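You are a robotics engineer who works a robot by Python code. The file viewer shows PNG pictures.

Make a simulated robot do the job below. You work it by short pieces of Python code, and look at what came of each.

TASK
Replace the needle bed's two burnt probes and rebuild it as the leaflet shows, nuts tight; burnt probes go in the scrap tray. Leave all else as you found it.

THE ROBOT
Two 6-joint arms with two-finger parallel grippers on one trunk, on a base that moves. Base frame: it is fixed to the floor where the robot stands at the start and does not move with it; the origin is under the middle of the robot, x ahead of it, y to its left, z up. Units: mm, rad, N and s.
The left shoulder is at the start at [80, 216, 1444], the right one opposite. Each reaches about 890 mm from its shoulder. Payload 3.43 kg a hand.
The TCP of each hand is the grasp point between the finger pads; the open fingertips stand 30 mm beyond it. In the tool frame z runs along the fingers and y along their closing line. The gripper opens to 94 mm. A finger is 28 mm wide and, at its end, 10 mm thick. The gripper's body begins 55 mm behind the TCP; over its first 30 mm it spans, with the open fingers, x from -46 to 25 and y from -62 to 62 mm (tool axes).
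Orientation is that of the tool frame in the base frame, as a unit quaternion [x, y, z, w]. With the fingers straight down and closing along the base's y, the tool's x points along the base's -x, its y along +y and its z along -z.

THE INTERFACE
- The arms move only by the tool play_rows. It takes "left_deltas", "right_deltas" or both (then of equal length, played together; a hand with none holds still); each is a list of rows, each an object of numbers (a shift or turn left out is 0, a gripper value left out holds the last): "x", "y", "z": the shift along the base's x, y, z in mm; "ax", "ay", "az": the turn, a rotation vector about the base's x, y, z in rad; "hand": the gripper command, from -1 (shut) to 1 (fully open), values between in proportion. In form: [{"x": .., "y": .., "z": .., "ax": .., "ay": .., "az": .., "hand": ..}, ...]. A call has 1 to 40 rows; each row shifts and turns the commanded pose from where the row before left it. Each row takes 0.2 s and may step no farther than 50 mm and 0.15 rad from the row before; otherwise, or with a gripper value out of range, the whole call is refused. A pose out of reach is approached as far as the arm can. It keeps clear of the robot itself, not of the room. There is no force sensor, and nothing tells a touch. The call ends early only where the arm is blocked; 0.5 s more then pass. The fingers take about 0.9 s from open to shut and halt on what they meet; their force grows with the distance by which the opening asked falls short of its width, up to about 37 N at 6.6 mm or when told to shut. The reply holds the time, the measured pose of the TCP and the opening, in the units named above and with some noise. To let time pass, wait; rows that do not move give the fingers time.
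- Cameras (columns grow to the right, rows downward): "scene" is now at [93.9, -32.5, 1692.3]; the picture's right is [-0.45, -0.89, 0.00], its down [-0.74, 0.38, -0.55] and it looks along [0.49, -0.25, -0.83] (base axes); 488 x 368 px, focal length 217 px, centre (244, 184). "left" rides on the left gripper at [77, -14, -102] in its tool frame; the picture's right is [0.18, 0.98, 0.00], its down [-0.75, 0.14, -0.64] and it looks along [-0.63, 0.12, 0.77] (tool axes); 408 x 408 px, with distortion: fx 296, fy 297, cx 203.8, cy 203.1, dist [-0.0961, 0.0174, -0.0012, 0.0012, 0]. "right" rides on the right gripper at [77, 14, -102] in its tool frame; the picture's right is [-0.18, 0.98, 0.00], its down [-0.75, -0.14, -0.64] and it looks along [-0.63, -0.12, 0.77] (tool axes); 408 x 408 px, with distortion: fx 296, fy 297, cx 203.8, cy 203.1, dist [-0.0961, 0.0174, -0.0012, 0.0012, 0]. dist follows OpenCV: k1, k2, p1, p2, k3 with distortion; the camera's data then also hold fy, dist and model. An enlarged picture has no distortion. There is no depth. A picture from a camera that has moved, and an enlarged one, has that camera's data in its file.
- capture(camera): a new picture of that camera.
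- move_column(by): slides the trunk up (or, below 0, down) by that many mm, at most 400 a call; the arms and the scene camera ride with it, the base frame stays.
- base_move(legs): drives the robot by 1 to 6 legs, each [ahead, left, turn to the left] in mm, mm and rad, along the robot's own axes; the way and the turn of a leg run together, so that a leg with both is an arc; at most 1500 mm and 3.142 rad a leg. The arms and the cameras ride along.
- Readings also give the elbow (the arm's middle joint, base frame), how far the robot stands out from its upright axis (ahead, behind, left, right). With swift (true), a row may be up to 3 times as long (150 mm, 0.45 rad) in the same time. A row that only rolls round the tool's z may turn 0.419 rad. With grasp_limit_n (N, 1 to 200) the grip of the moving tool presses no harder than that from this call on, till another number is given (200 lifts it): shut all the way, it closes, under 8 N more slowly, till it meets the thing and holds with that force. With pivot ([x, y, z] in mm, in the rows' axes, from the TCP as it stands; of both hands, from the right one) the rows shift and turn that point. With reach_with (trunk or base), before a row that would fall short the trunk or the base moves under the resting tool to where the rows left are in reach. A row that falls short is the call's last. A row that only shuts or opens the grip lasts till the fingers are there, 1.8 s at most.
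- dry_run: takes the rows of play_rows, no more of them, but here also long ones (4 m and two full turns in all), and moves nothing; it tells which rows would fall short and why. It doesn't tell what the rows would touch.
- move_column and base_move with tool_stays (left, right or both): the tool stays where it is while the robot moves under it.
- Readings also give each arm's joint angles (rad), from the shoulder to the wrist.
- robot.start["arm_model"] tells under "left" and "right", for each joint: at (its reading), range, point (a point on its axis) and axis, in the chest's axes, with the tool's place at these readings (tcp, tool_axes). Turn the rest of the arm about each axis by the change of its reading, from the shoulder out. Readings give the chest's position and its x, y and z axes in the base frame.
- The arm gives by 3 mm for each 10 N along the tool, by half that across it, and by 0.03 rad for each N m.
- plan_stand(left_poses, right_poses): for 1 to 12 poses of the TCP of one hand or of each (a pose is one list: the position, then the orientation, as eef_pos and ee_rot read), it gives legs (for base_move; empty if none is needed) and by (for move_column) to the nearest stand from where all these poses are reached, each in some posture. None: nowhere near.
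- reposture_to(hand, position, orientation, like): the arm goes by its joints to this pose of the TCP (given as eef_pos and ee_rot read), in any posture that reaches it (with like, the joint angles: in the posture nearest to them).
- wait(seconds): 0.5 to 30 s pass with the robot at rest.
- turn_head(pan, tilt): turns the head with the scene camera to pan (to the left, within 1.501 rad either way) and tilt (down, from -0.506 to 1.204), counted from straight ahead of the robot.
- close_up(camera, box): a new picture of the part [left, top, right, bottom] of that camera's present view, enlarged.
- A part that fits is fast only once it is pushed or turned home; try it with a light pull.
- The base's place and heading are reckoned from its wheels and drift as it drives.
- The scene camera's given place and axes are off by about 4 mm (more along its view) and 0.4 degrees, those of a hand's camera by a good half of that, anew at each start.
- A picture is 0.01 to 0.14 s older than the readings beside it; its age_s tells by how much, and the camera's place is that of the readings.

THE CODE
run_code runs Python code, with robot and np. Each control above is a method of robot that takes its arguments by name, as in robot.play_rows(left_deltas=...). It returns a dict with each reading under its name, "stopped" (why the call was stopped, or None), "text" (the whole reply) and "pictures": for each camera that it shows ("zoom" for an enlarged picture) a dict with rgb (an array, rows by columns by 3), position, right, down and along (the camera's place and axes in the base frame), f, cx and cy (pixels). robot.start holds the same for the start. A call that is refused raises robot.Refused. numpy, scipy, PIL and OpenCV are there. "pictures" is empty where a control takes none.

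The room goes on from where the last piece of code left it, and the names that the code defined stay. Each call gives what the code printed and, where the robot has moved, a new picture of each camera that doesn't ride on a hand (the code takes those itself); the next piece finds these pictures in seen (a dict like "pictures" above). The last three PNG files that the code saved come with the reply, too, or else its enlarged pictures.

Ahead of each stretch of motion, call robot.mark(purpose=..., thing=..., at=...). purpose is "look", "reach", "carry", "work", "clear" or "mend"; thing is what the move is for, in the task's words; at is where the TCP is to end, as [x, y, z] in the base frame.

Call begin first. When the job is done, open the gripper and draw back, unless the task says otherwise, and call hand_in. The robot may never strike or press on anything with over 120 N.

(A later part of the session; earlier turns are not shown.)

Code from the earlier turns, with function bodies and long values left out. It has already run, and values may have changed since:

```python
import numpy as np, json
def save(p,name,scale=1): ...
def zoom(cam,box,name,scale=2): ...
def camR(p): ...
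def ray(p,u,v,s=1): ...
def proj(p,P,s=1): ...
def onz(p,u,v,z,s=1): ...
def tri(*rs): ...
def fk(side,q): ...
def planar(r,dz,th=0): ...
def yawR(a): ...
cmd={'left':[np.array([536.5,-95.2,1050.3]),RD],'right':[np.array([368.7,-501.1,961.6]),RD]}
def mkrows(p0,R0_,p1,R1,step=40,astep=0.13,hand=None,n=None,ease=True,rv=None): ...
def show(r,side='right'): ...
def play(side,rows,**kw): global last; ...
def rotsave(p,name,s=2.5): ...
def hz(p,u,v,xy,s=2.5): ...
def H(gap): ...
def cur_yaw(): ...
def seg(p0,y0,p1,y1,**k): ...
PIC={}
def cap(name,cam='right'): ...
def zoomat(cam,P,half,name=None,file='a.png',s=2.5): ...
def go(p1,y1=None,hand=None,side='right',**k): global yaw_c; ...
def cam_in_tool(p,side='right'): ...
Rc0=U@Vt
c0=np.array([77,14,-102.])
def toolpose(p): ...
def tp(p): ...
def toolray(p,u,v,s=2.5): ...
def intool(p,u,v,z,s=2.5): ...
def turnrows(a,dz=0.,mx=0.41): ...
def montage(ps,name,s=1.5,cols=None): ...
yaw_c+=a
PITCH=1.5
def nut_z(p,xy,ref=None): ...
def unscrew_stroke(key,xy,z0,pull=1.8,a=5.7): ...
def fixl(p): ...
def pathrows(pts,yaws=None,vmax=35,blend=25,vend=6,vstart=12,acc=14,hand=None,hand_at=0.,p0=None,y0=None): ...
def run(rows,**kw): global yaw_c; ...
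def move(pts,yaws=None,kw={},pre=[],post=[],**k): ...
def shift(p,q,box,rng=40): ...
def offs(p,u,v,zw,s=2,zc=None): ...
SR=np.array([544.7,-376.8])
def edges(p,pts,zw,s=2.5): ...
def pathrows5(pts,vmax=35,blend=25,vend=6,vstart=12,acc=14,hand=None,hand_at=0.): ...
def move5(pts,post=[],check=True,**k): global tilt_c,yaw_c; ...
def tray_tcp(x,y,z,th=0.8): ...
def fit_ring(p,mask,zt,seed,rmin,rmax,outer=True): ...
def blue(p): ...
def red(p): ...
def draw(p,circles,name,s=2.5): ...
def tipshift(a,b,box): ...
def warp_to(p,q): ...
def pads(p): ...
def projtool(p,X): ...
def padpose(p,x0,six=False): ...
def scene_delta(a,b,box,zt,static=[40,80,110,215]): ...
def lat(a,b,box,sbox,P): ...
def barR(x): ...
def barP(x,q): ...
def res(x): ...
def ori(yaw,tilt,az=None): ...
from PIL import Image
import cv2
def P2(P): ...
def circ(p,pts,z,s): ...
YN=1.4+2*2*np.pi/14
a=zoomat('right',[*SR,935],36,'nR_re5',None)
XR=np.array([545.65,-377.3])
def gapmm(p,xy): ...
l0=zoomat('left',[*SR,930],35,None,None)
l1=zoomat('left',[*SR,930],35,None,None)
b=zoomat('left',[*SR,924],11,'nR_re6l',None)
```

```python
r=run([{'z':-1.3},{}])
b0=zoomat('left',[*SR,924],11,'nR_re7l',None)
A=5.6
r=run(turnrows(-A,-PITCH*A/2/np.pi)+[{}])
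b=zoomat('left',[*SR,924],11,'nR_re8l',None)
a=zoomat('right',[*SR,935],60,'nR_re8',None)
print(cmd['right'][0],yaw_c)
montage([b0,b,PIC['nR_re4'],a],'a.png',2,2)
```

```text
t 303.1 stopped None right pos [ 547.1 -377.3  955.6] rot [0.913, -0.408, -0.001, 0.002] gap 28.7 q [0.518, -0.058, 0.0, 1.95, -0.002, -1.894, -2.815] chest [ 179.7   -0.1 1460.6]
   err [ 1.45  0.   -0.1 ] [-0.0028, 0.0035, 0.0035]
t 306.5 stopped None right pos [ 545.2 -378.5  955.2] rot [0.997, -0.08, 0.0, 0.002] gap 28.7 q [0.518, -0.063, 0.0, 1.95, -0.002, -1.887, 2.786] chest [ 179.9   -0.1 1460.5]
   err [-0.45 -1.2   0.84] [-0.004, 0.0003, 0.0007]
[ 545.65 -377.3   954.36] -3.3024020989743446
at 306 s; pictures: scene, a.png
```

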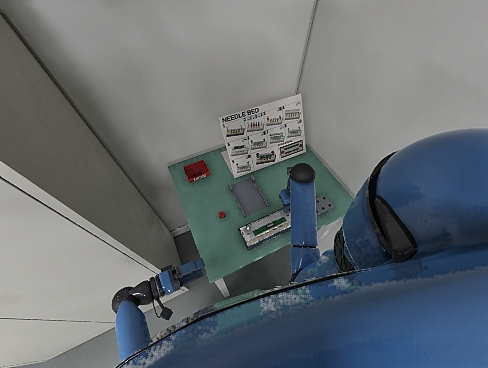

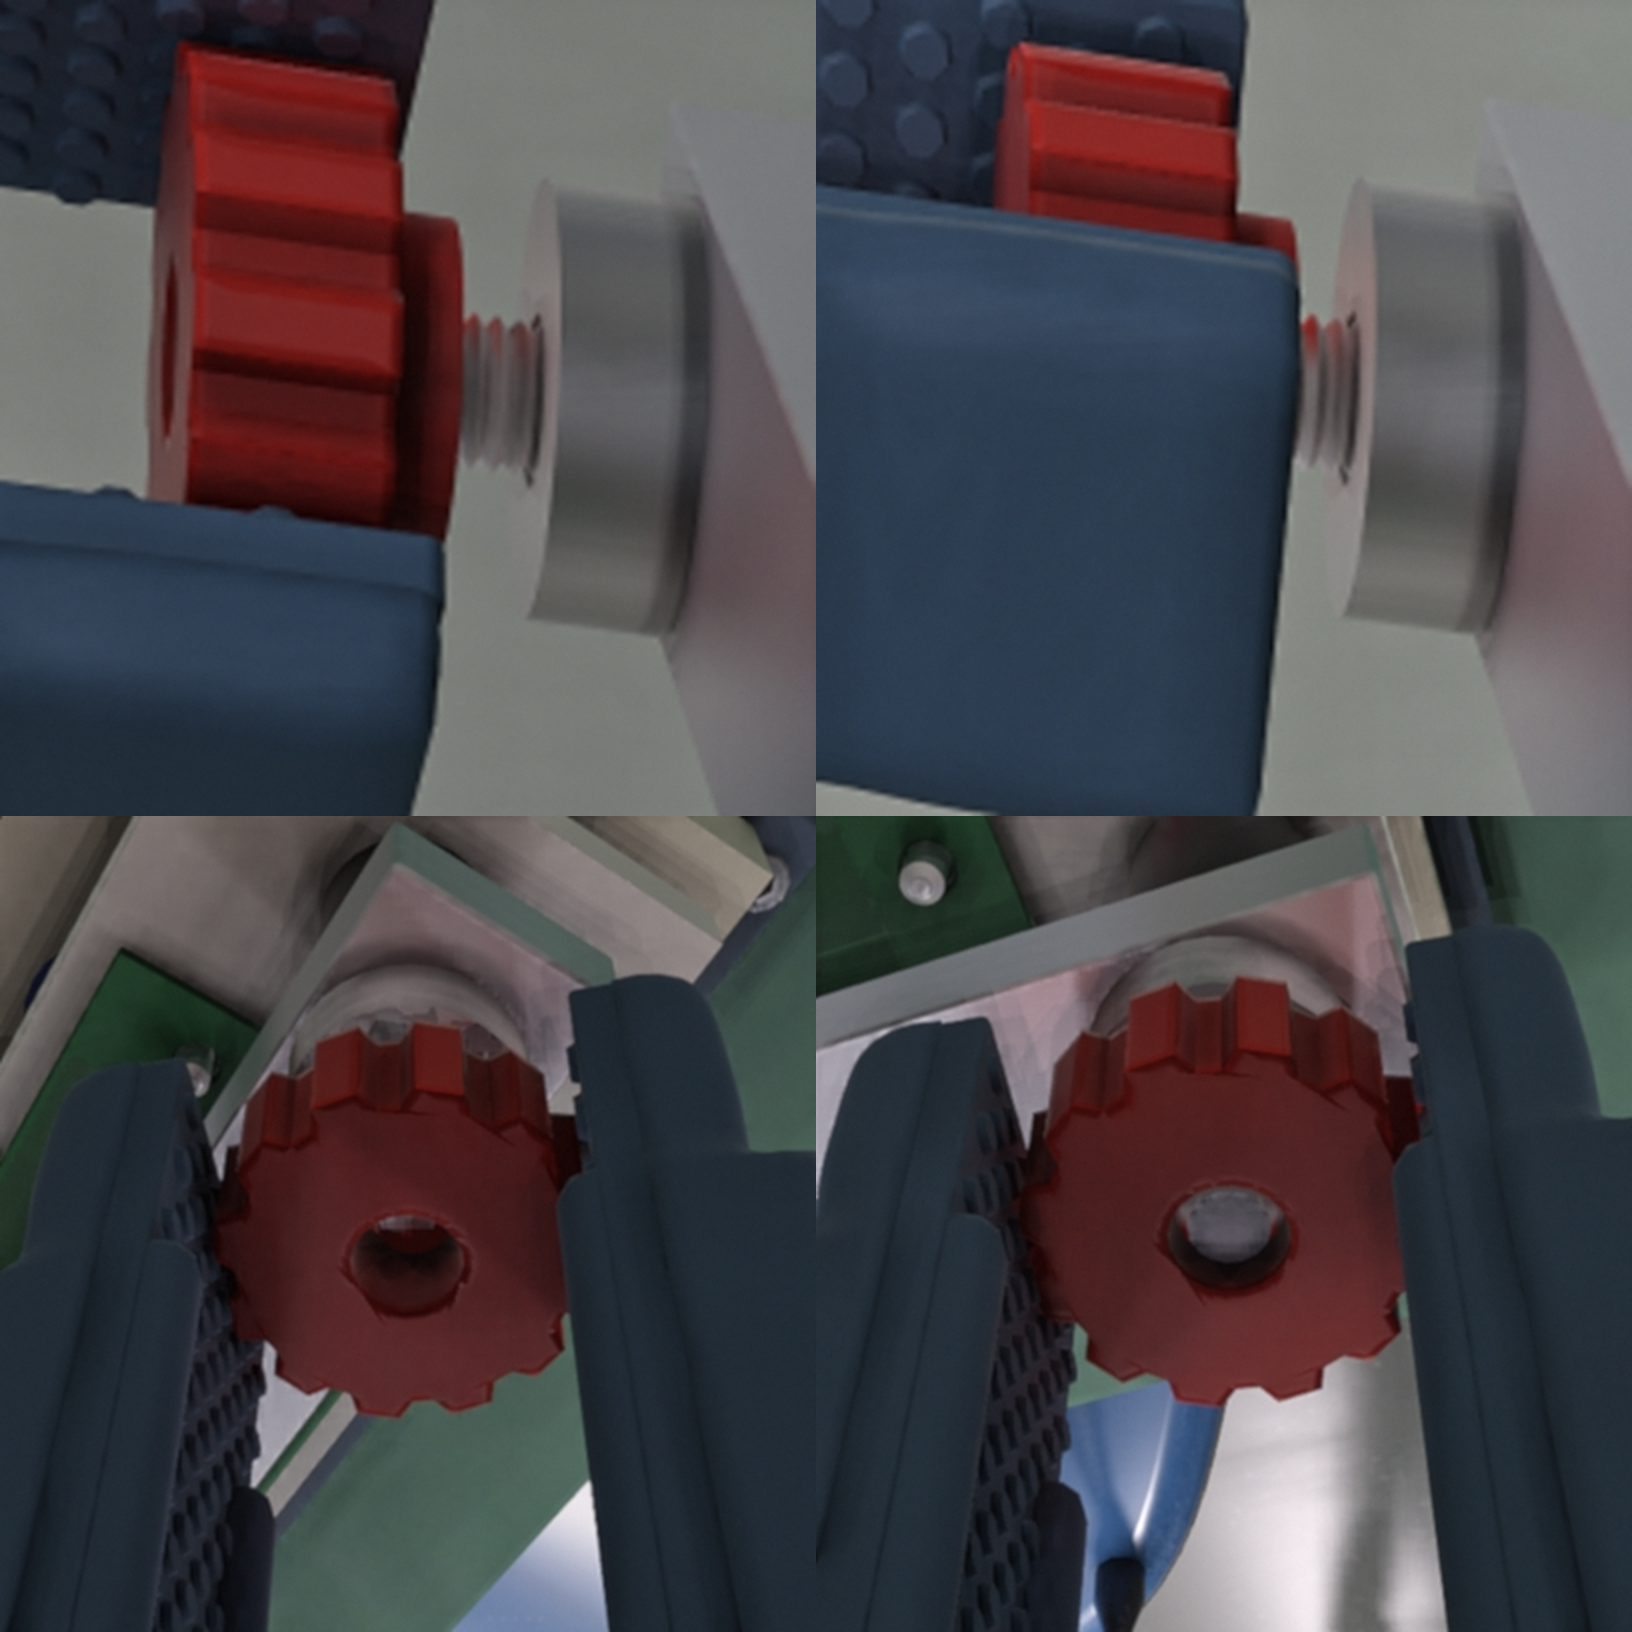

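```python
PITCH=1.25
def screw_stroke(xy,zg,a=5.6,back=None,dz=None,gapopen=40):
    back=a if back is None else back
    dz=-PITCH*a/2/np.pi if dz is None else dz
    b=turnrows(back,zg-cmd['right'][0][2])
    r=run([dict(hand=H(gapopen))]+b+[dict(hand=-1)])
    z0=zoomat('right',[xy[0],xy[1],935],60,None,None); l0=zoomat('left',[xy[0],xy[1],924],11 if xy[1]<-300 else 16,None,None)
    r=run(turnrows(-a,dz)+[{}])
    z1=zoomat('right',[xy[0],xy[1],935],60,None,None); l1=zoomat('left',[xy[0],xy[1],924],11 if xy[1]<-300 else 16,None,None)
    return [z0,z1,l0,l1]
P1=screw_stroke(XR,956.2)
P2_=screw_stroke(XR,955.1)
montage(P1+P2_,'a.png',1.2,4)
```

```text
t 311.0 stopped None right pos [ 545.3 -378.6  955.2] rot [0.913, -0.409, -0.001, 0.002] gap 28.3 q [0.517, -0.059, 0.0, 1.948, -0.005, -1.892, -2.813] chest [ 180.3   -0.2 1460.5]
   err [-0.35 -1.3  -1.  ] [-0.0028, 0.0035, 0.0017]
t 314.4 stopped None right pos [ 546.2 -377.5  954.7] rot [0.997, -0.081, 0.0, 0.0] gap 28.3 q [0.52, -0.063, 0.0, 1.948, 0.0, -1.883, 2.787] chest [ 180.1   -0.3 1460.5]
   err [ 0.55 -0.2  -0.39] [-0.0, -0.0, -0.0013]
t 319.1 stopped None right pos [ 546.5 -377.4  953.2] rot [0.913, -0.409, -0.002, 0.001] gap 28.3 q [0.518, -0.059, 0.0, 1.943, -0.002, -1.887, -2.813] chest [ 180.1   -0.4 1460.5]
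   err [ 0.85 -0.1  -1.9 ] [-0.0002, 0.0045, 0.0017]
t 322.5 stopped None right pos [ 545.7 -376.1  951.7] rot [0.997, -0.08, 0.0, 0.001] gap 28.3 q [0.517, -0.065, 0.0, 1.943, -0.003, -1.878, 2.789] chest [ 180.4   -0.6 1460.5]
   err [ 0.05  1.2  -2.29] [-0.002, 0.0002, 0.0007]
at 322 s; pictures: scene, a.png
```

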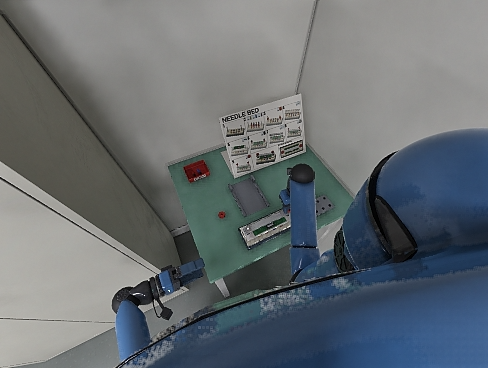

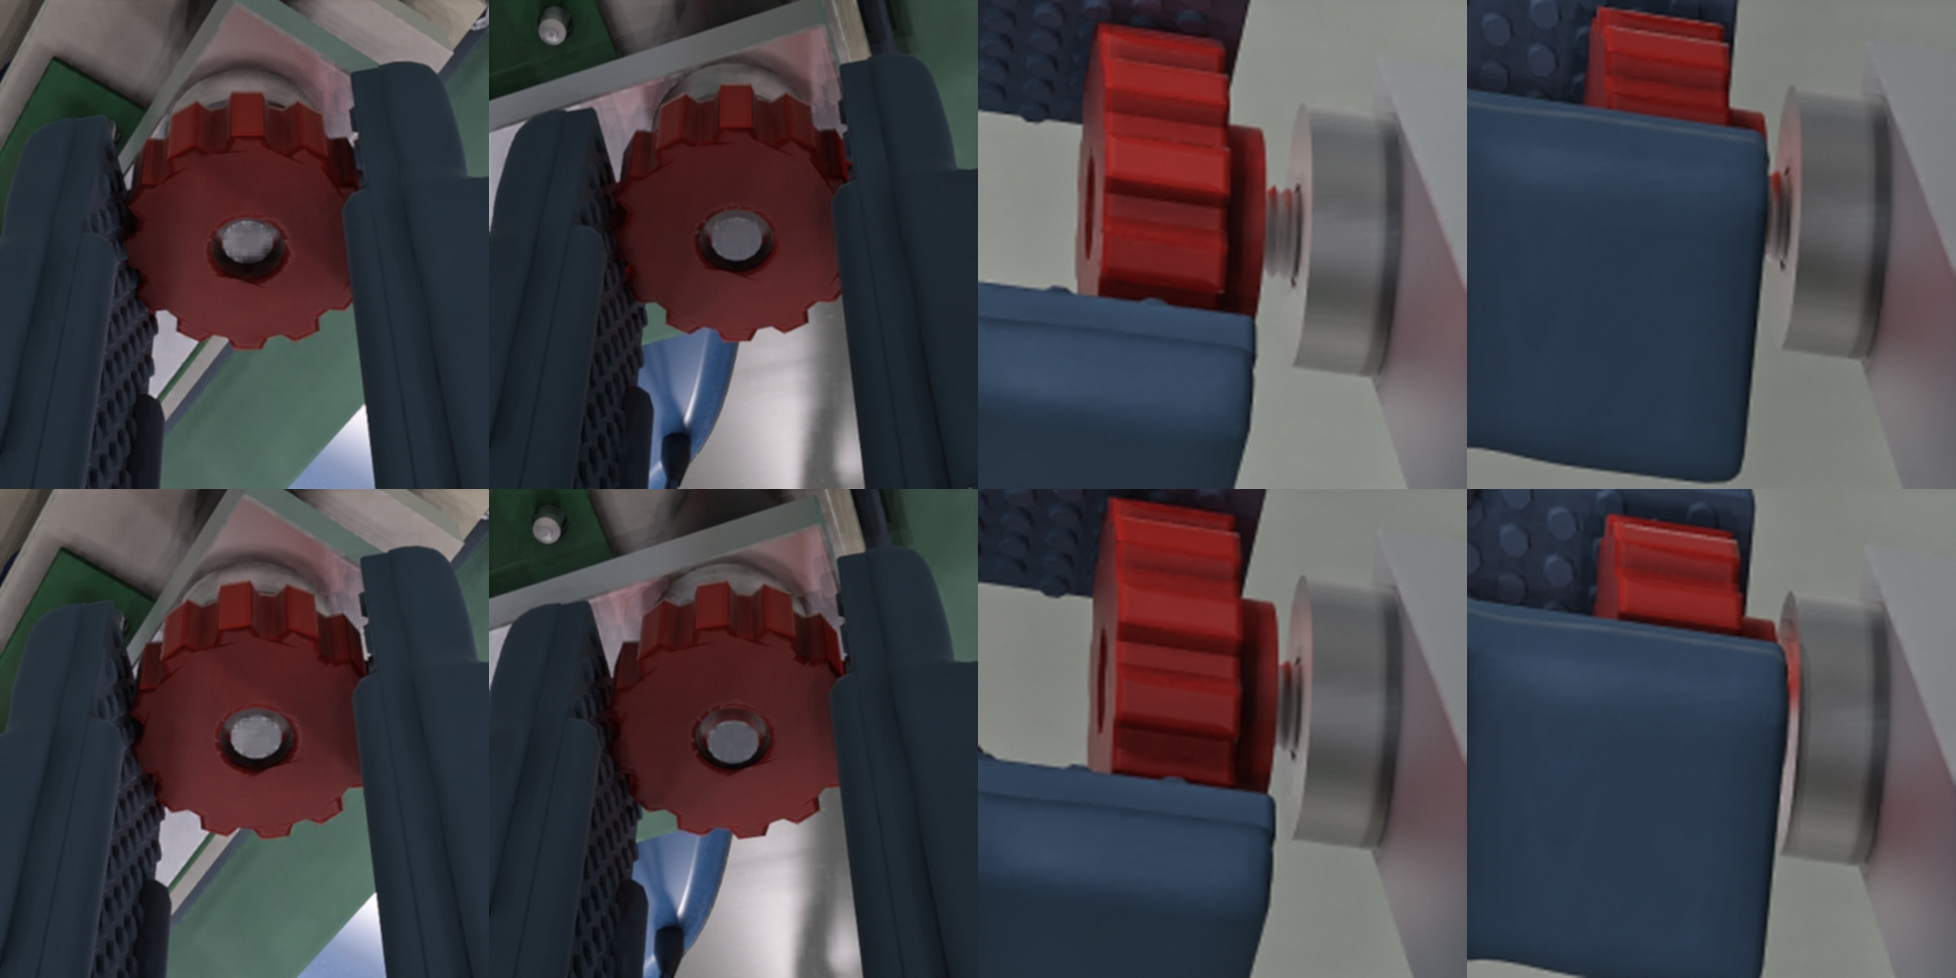

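```python
P3=screw_stroke(XR,954.0)
montage(P3,'a.png',2,2)
```

```text
t 326.8 stopped None right pos [ 545.6 -376.3  951.4] rot [0.913, -0.408, 0.0, -0.001] gap 28.8 q [0.522, -0.063, 0.0, 1.941, 0.002, -1.878, -2.819] chest [ 180.3   -0.3 1460.5]
   err [-0.05  1.   -2.6 ] [0.0018, -0.0008, 0.0035]
t 330.2 stopped None right pos [ 546.3 -377.2  950.4] rot [0.997, -0.079, 0.0, -0.001] gap 28.8 q [0.52, -0.063, 0.0, 1.937, 0.002, -1.876, 2.786] chest [ 180.2   -0.4 1460.5]
   err [ 0.65  0.1  -2.49] [0.002, -0.0002, 0.0027]
at 330 s; pictures: scene, a.png
```

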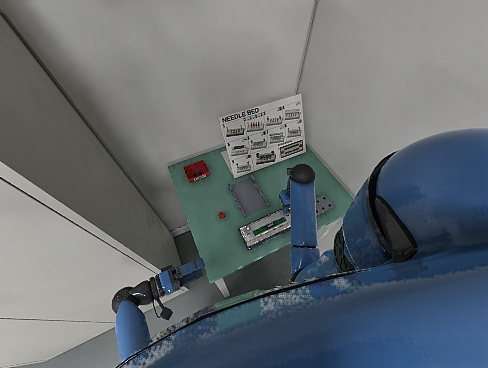

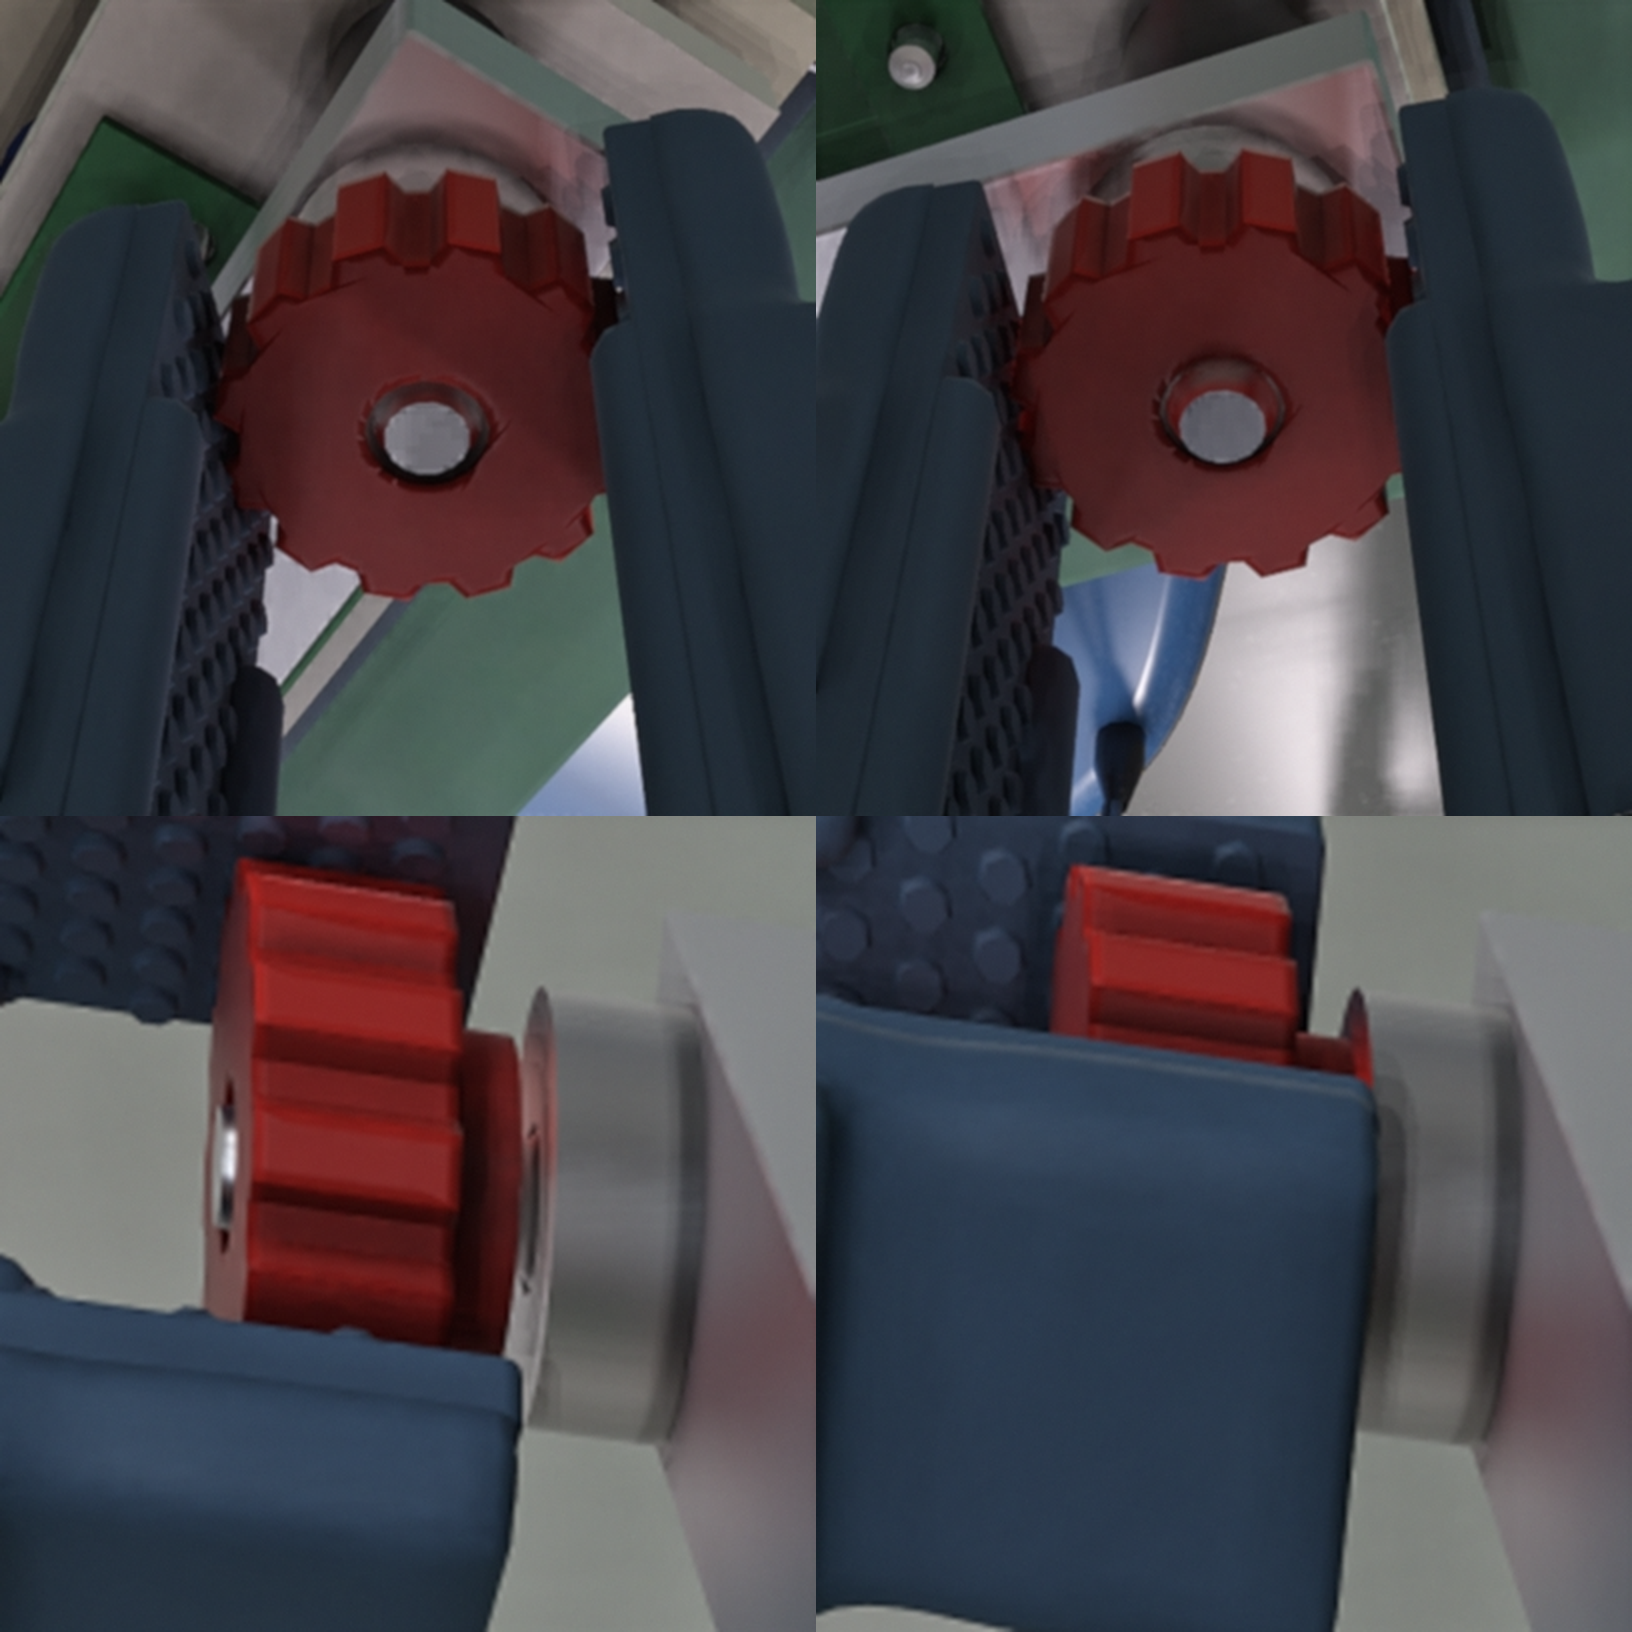

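```python
def ribphase(p,zt=17.0):
    rgb=p['rgb'].astype(float); red=(rgb[...,0]-1.3*rgb[...,1]-6)
    # sample the top face's outline on the side away from the camera
    Rm=camR(p)@Rc0.T
    def uv(q):
        d=Rm@(q-c0); a=d@np.array(p['along']); return p['cx']+p['f']*(d@np.array(p['right']))/a, p['cy']+p['f']*(d@np.array(p['down']))/a
    ang=np.linspace(np.pi-np.pi/3,np.pi+np.pi/3,240,endpoint=False)-0.0
    from scipy.ndimage import map_coordinates
    prof=[]
    for t in ang:
        rr=np.linspace(12.5,16,15); U=np.array([uv(np.array([1.8+r_*np.cos(t),r_*np.sin(t),zt])) for r_ in rr])
        prof.append((map_coordinates(red,[U[:,1],U[:,0]],order=1)>0).mean())
    prof=np.array(prof); prof=prof-np.polyval(np.polyfit(ang,prof,2),ang)
    z=(prof*np.exp(12j*ang)).sum(); return round(float(np.angle(z)/12),3),round(float(abs(z)),1)
print([ribphase(p) for p in P1[:2]+P2_[:2]+P3[:2]])
r=run([dict(hand=H(40))]+turnrows(4.6,953.2-cmd['right'][0][2])+[dict(hand=-1)])
Z=[zoomat('right',[*XR,935],45,None,None)]; print(ribphase(Z[-1]))
r=run(turnrows(-2.2,-0.3)+[{}])
Z.append(zoomat('right',[*XR,935],45,None,None)); print(ribphase(Z[-1]))
l=zoomat('left',[*XR,924],11,None,None)
montage(Z+[l],'a.png',1.6,3)
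```

```text
[(0.192, 29.8), (0.193, 29.9), (0.024, 26.0), (0.032, 25.7), (-0.125, 28.1), (-0.122, 28.5)]
t 335.0 stopped None right pos [ 545.9 -377.6  950.9] rot [-0.604, 0.797, 0.002, -0.002] gap 28.4 q [0.52, -0.061, 0.0, 1.936, 0.0, -1.88, -1.812] chest [ 179.8   -0.2 1460.5]
   err [ 0.25 -0.3  -2.3 ] [0.0008, 0.0056, -0.0006]
(-0.25, 28.9)
t 336.8 stopped None right pos [ 545.  -376.7  951.6] rot [0.437, 0.899, 0.001, 0.0] gap 28.4 q [0.522, -0.065, 0.0, 1.937, 0.005, -1.874, 0.389] chest [ 178.9    0.4 1460.5]
   err [-0.65  0.6  -1.3 ] [0.0018, -0.0009, -0.0025]
(-0.246, 30.0)
at 337 s; pictures: scene, a.png
```

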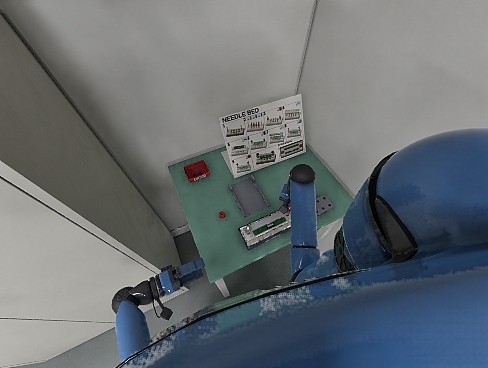

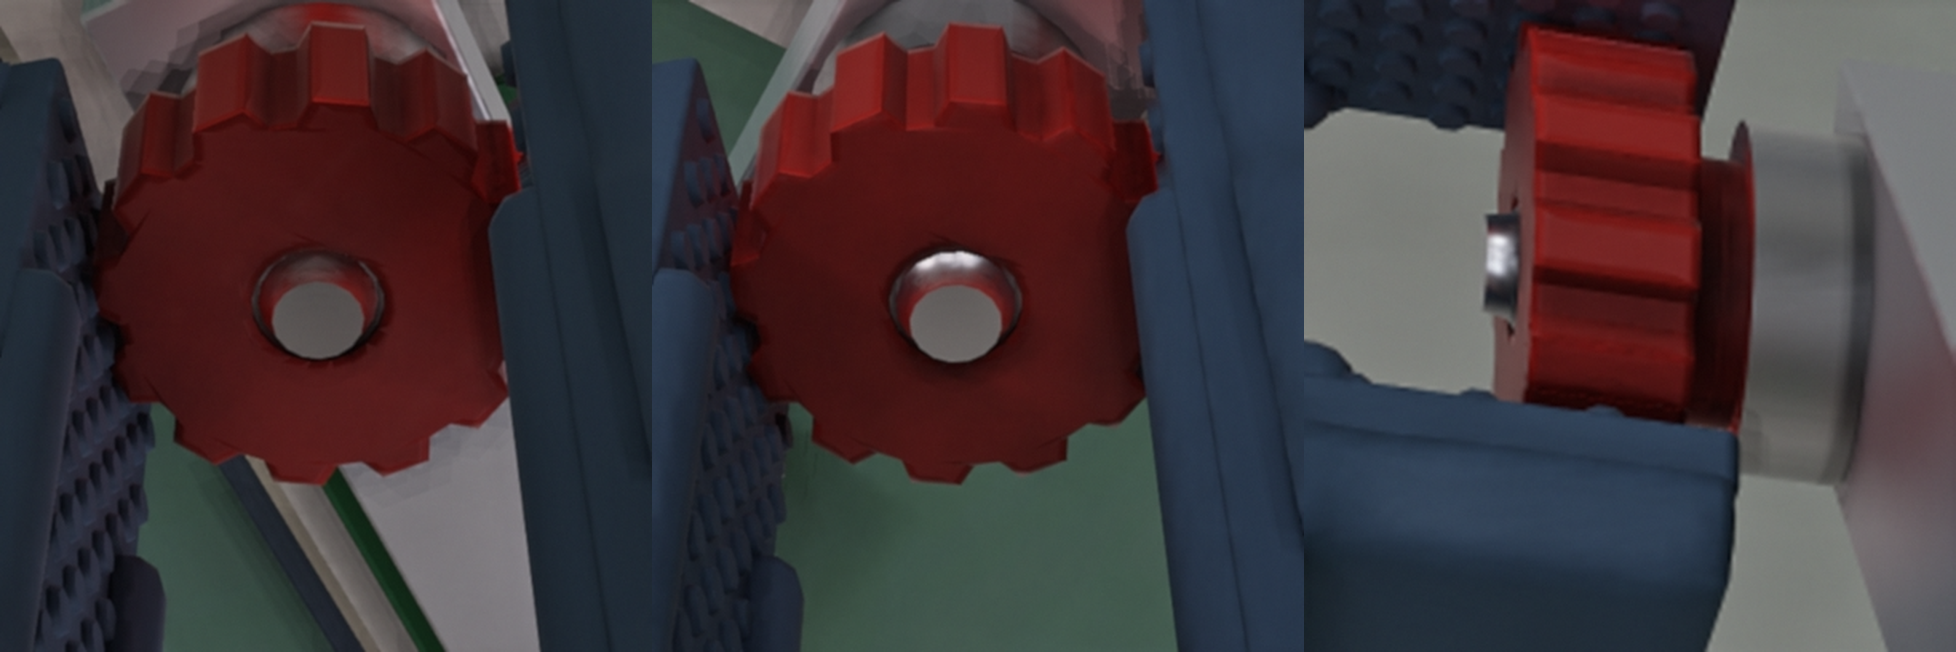

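```python
r=run(turnrows(-0.75,-0.05,mx=0.25)+[{}])
Z.append(zoomat('right',[*XR,935],45,None,None)); print(ribphase(Z[-1]),yaw_c)
l=zoomat('left',[*XR,924],11,None,None)
montage(Z[-2:]+[l],'a.png',1.6,3)
```

```text
t 337.9 stopped None right pos [ 545.4 -377.   951.5] rot [0.735, 0.679, 0.002, -0.002] gap 28.6 q [0.524, -0.065, 0.0, 1.939, 0.005, -1.874, 1.131] chest [ 180.4   -0.7 1460.1]
   err [-0.25  0.3  -1.35] [0.0056, -0.0002, 0.0024]
(0.25, 28.8) -1.652402098974345
at 338 s; pictures: scene, a.png
```

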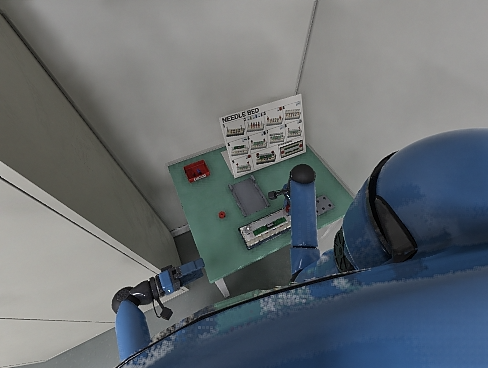

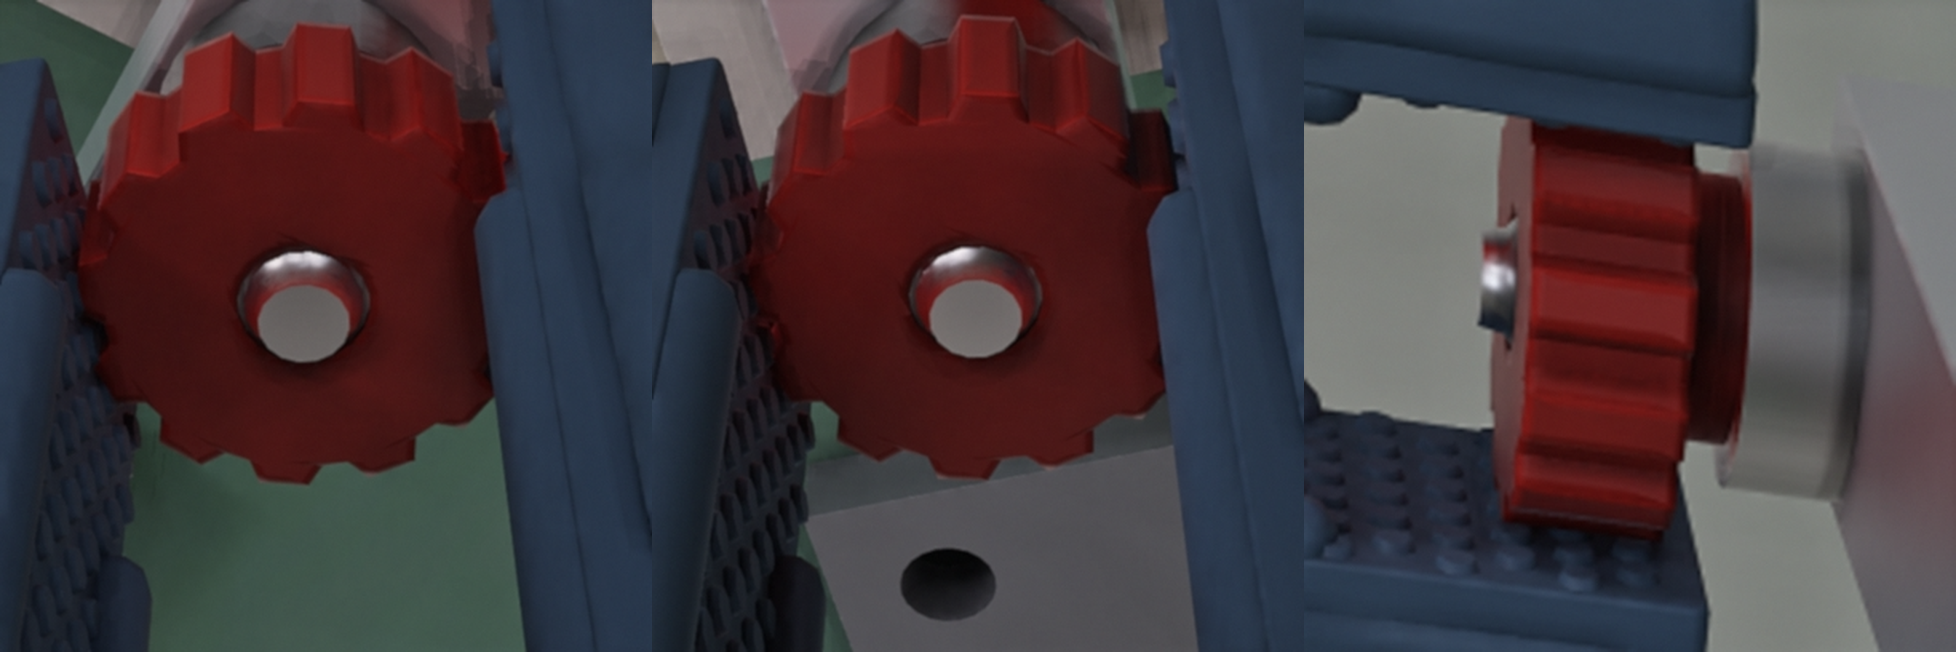

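```python
def unwarp(p,zt=17.0,S=18,c=(1.8,0)):
    Rm=camR(p)@Rc0.T
    g=np.arange(-17*S,17*S)/S
    Y,X=np.meshgrid(g,-g)
    Q=np.stack([X+c[0],Y+c[1],np.full_like(X,zt)],-1)-c0; d=Q@Rm.T; a=d@np.array(p['along'])
    u=p['cx']+p['f']*(d@np.array(p['right']))/a; v=p['cy']+p['f']*(d@np.array(p['down']))/a
    im=cv2.remap(p['rgb'],u.astype(np.float32),v.astype(np.float32),cv2.INTER_CUBIC)
    g_=im[...,0].astype(np.float32)+0.5*im[...,1]; h=cv2.GaussianBlur(g_,(0,0),1.5)-cv2.GaussianBlur(g_,(0,0),12)
    return np.clip(128+h*12,0,255).astype(np.uint8)
Image.fromarray(np.hstack([unwarp(p) for p in Z])).save('/tmp/a.png')
```

```text
at 338 s; pictures: a.png
```

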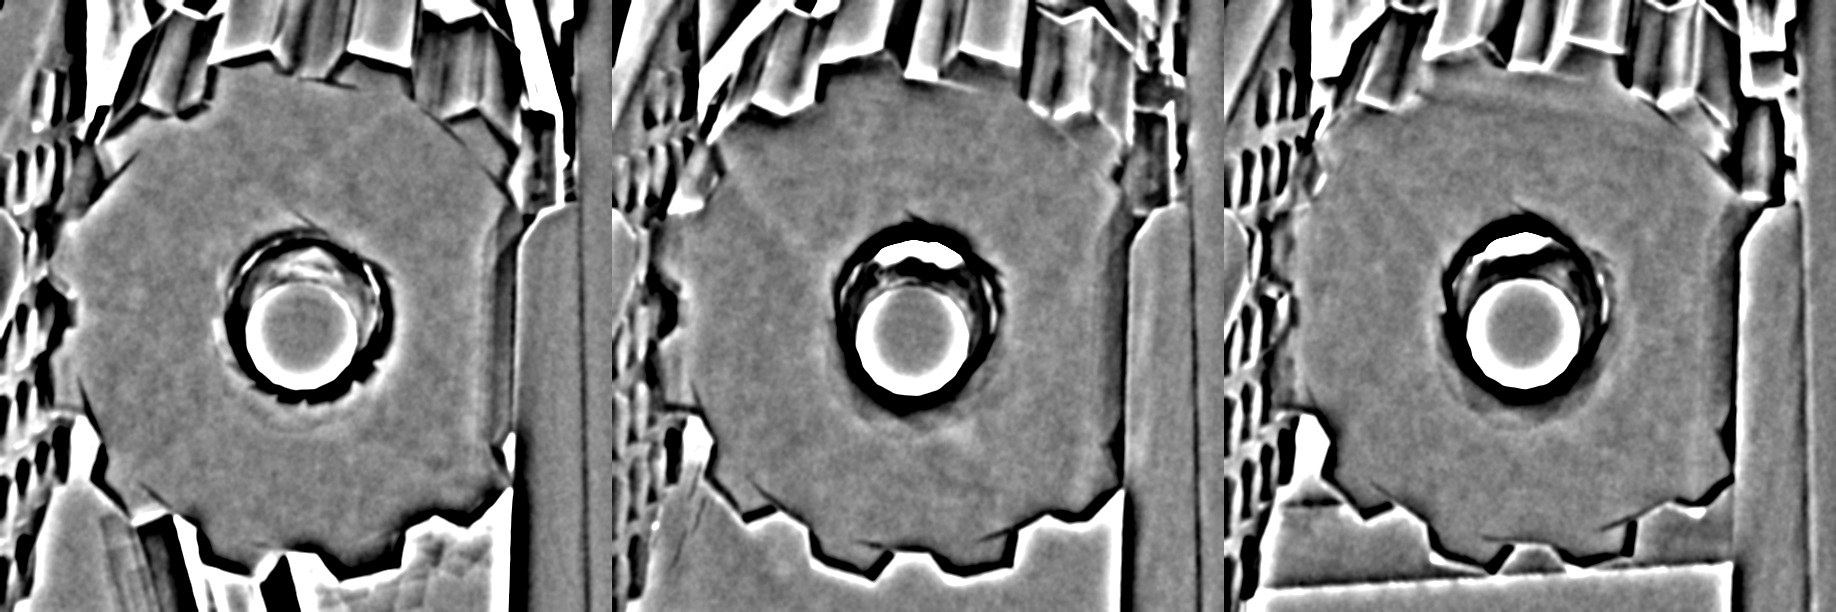

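```python
r=run(turnrows(-0.7,0,mx=0.2)+[{}])
Z.append(zoomat('right',[*XR,935],45,None,None)); print(ribphase(Z[-1]),yaw_c)
l=zoomat('left',[*XR,924],11,None,None)
montage(Z[-2:]+[l],'b.png',1.6,3)
Image.fromarray(np.hstack([unwarp(p) for p in Z[-2:]])).save('/tmp/a.png')
```

```text
t 339.1 stopped None right pos [ 545.7 -377.5  950.8] rot [0.919, 0.394, -0.001, 0.0] gap 28.5 q [0.52, -0.063, 0.0, 1.939, -0.002, -1.876, 1.817] chest [ 180.4   -1.  1460.1]
   err [ 0.05 -0.2  -2.05] [-0.0008, 0.0018, 0.0209]
(0.096, 27.8) -2.352402098974345
at 339 s; pictures: scene, b.png, a.png
```

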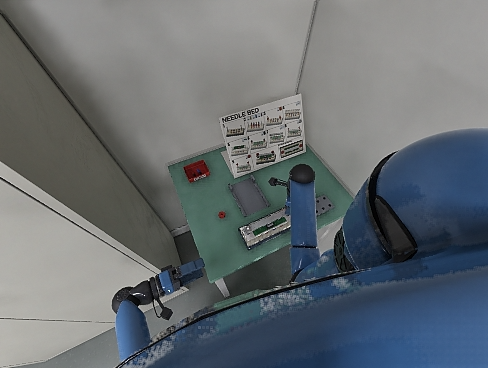

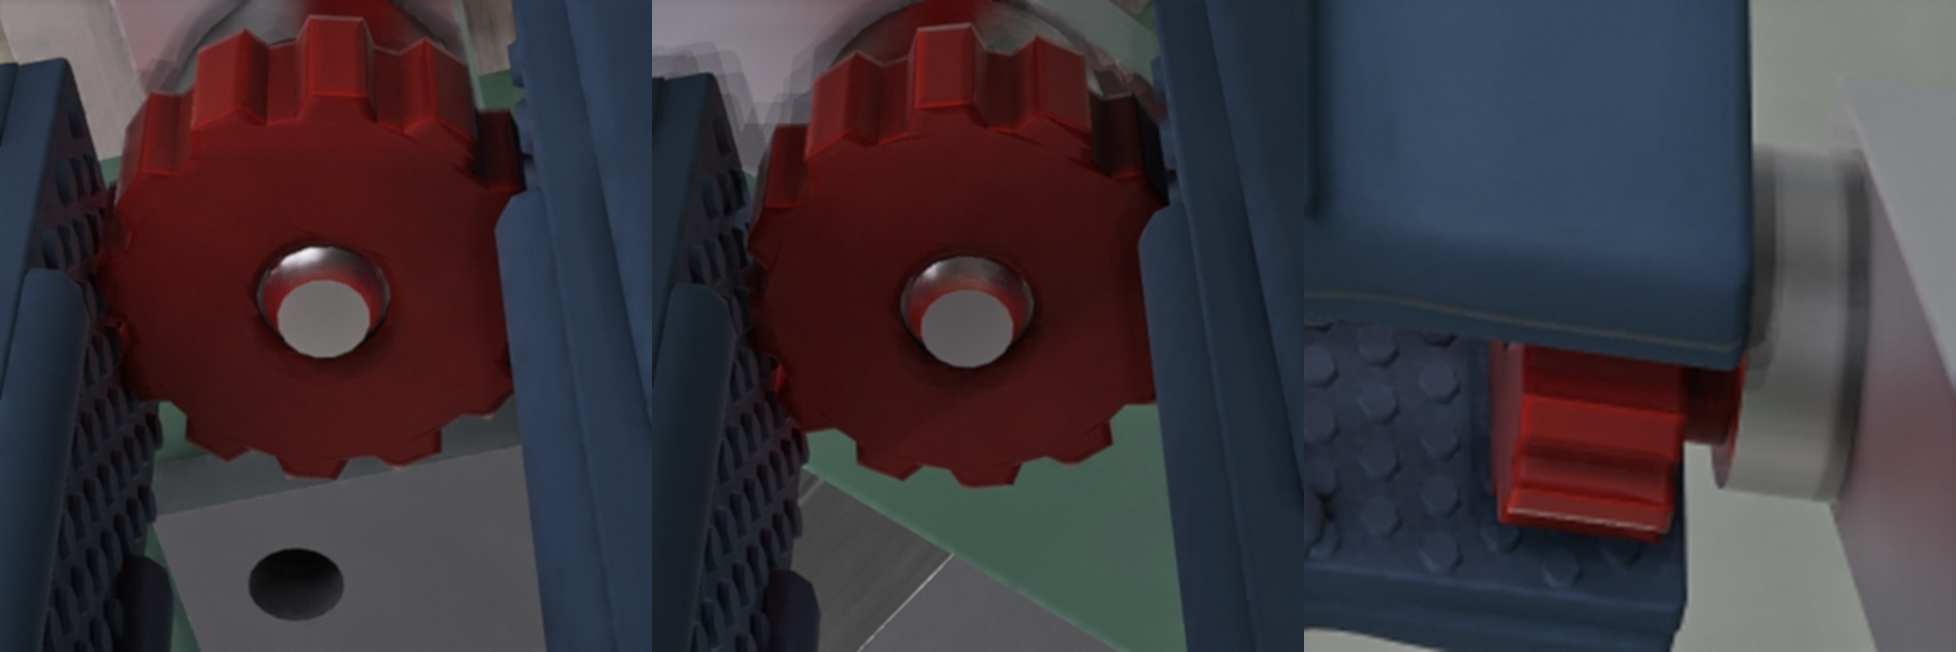

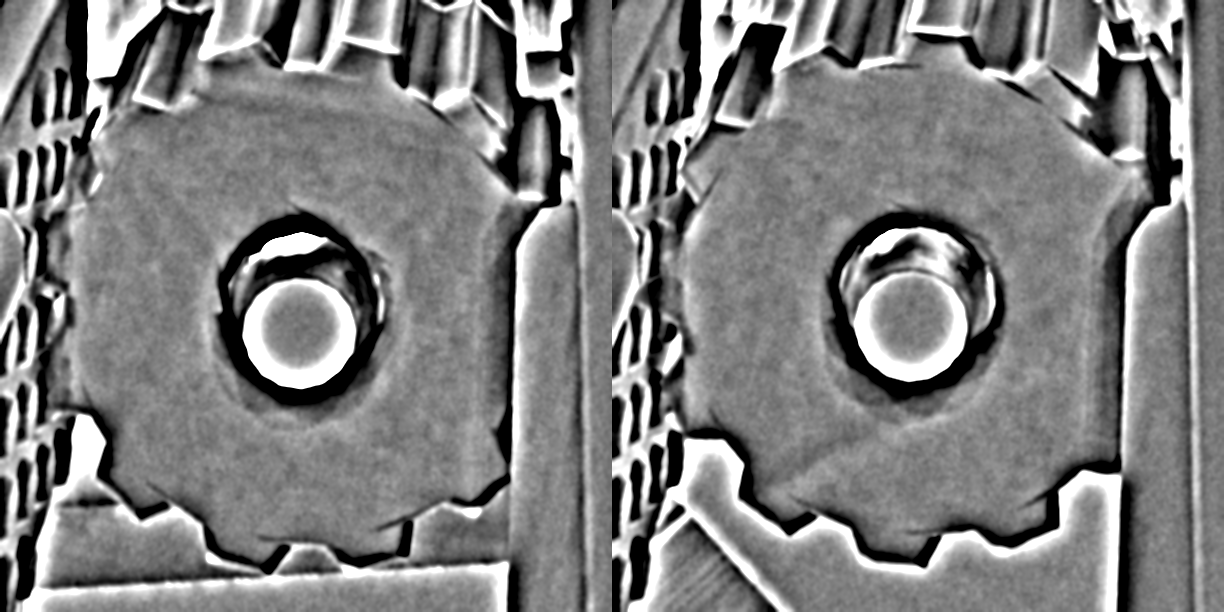

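```python
robot.mark(purpose='clear',thing='right nut',at=[*XR,982])
r=run([{'hand':H(44)}])
rows=pathrows([[*XR,983],[680,-165,960],[690,-135,884]],[yaw_c+0.25,0.25,0.7],vstart=8,vend=6,vmax=38,blend=[14,35])
t=robot.dry_run(right_deltas=rows)['text']; print(t,len(rows))
if 'every row' in t:
    robot.mark(purpose='reach',thing='left nut',at=[690,-135,852.4])
    r=run(rows+[{}])
    a=zoomat('right',[690,-135,830],70,'nL_re0',None)
    c=zoomat('left',[*SR,930],35,'nR_tight_l',None)
    d=zoomat('left',[*SR,924],11,'nR_tight_l2',None)
    print(nut_z(c,SR),nut_z(PIC['n2l'],SR))
    montage([a,d,c,PIC['n2l']],'a.png',2,2)
```

```text
t 339.9 stopped None right pos [ 545.6 -377.2  952. ] rot [0.923, 0.385, -0.001, 0.0] gap 44.3 q [0.52, -0.061, 0.0, 1.939, -0.002, -1.88, 1.834] chest [ 180.3   -0.7 1460.1]
   err [-0.05  0.1  -0.85] [-0.0008, 0.0018, 0.0012]
every row is in reach 23
t 345.0 stopped None right pos [ 688.3 -134.4  880.8] rot [-0.344, 0.939, 0.0, 0.0] gap 44.3 q [-0.183, 0.229, 0.0, 1.368, 0.0, -1.599, -0.515] chest [ 180.2   -0.6 1460.1]
   err [-1.7  0.6 -3.2] [-0.0, 0.0, 0.0023]
(np.float64(931.49), 77) (np.float64(932.05), 77)
at 345 s; pictures: scene, a.png
```

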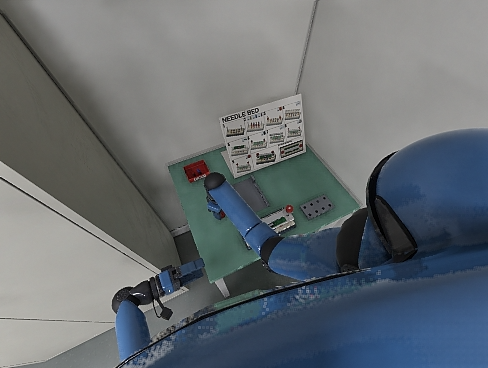

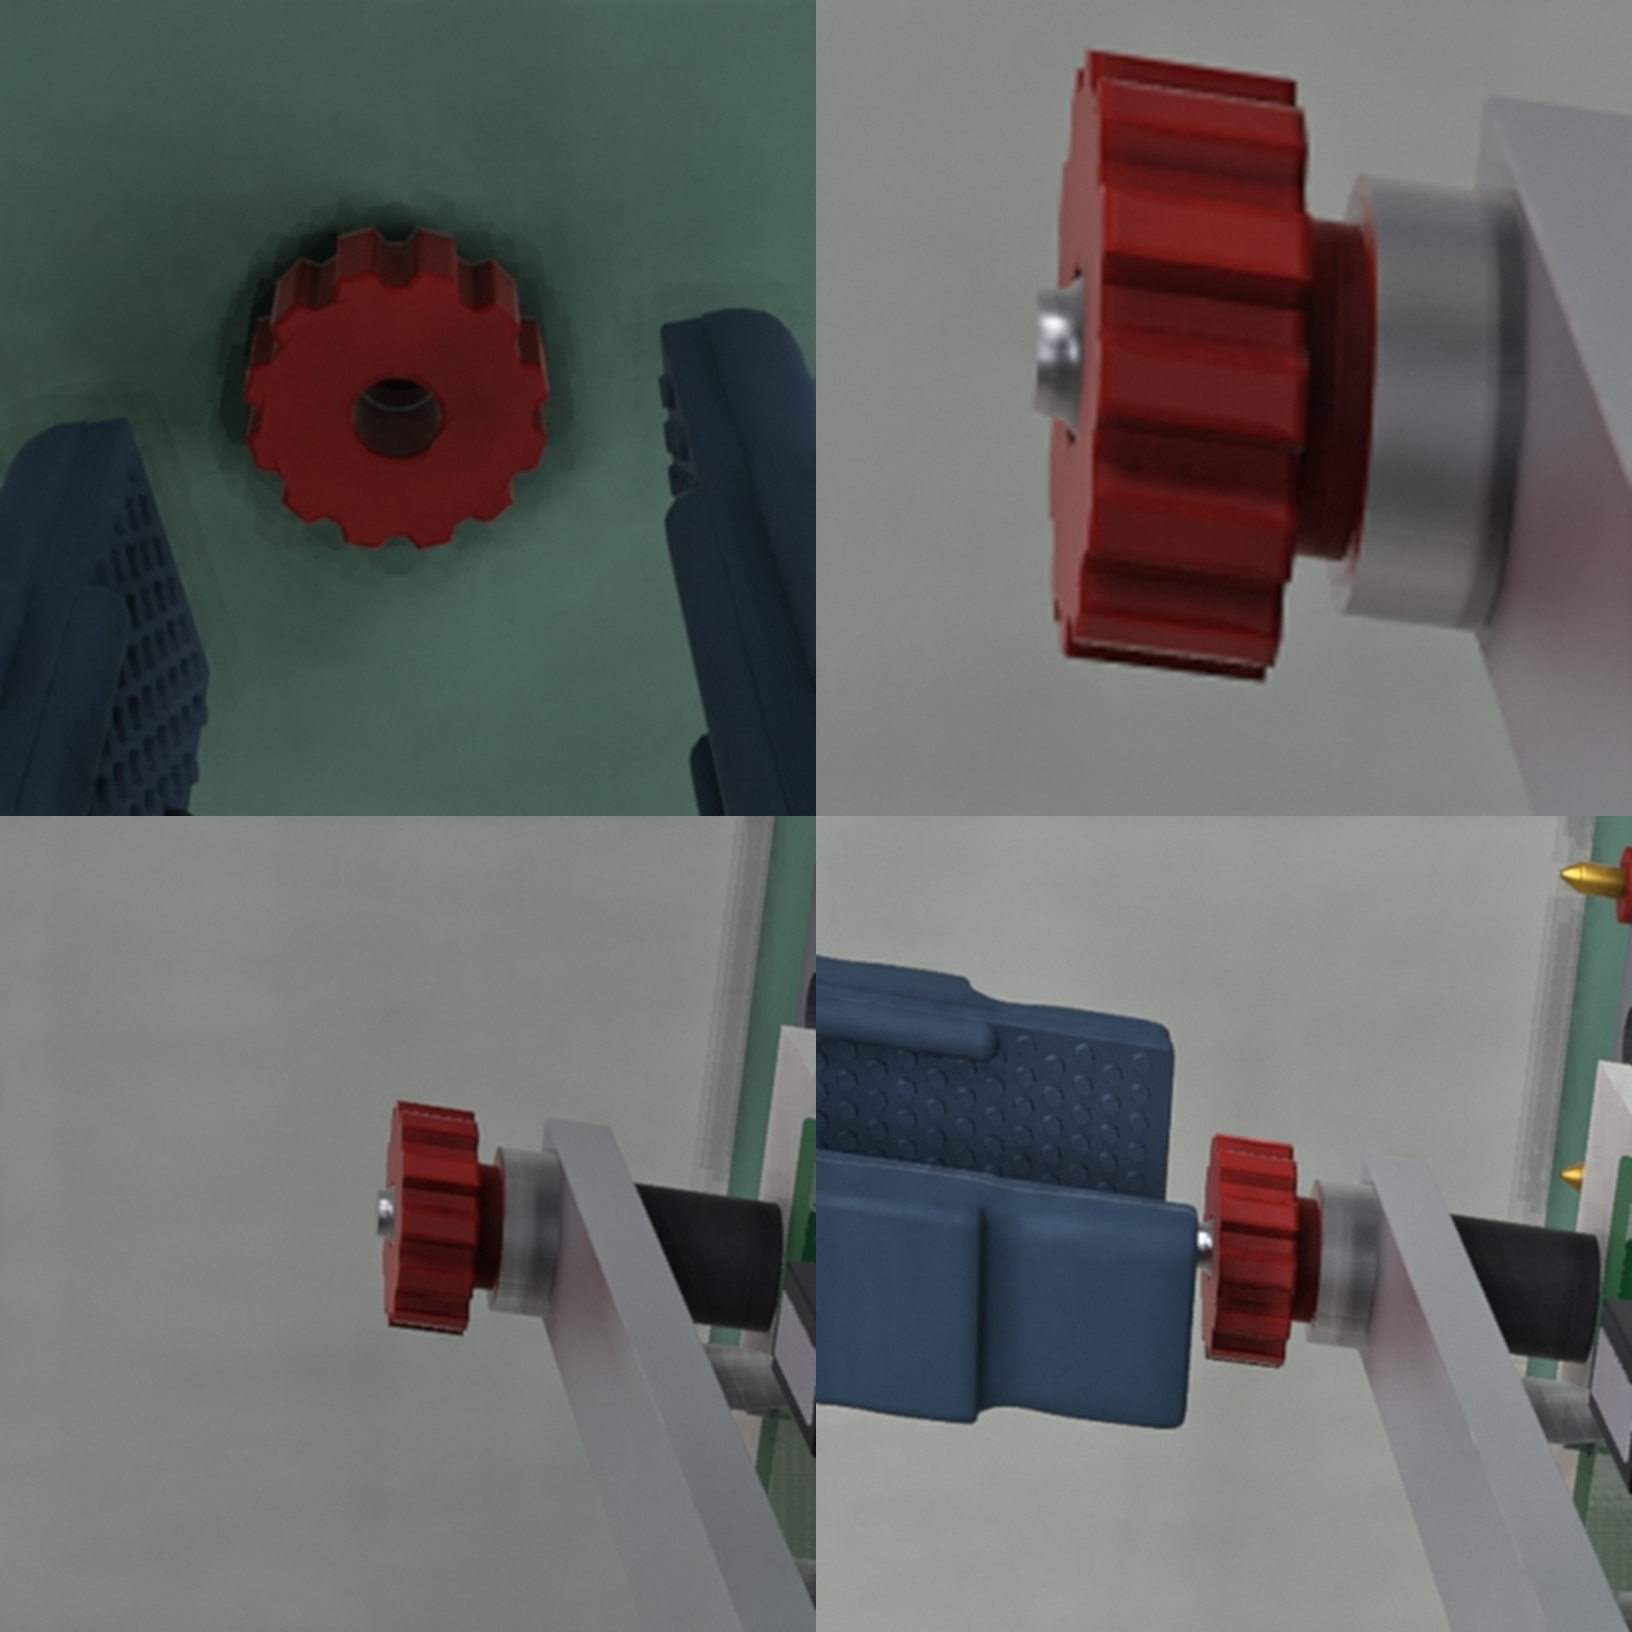

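```python
q,o=offs(PIC['nL_re0'],398,417,833.5,zc=883); print(q,o)
tx=np.array([690,-135])+o
r=move([[*tx,853.0]],yaws=[0.7],vstart=8,vend=3,vmax=12,post=[{}])
a=zoomat('right',[690,-135,830],70,'nL_re1',None)
montage([a],'a.png',3,1)
```

```text
[ 0.91 -1.77] [ 0.44 -1.95]
t 346.0 stopped None right pos [ 690.8 -137.9  851.9] rot [-0.343, 0.939, -0.001, -0.001] gap 44.3 q [-0.176, 0.244, 0.0, 1.248, 0.0, -1.494, -0.52] chest [ 180.4   -0.6 1460.1]
   err [ 0.36 -0.95 -1.1 ] [-0.0026, 0.0012, 0.0004]
at 346 s; pictures: scene, a.png
```

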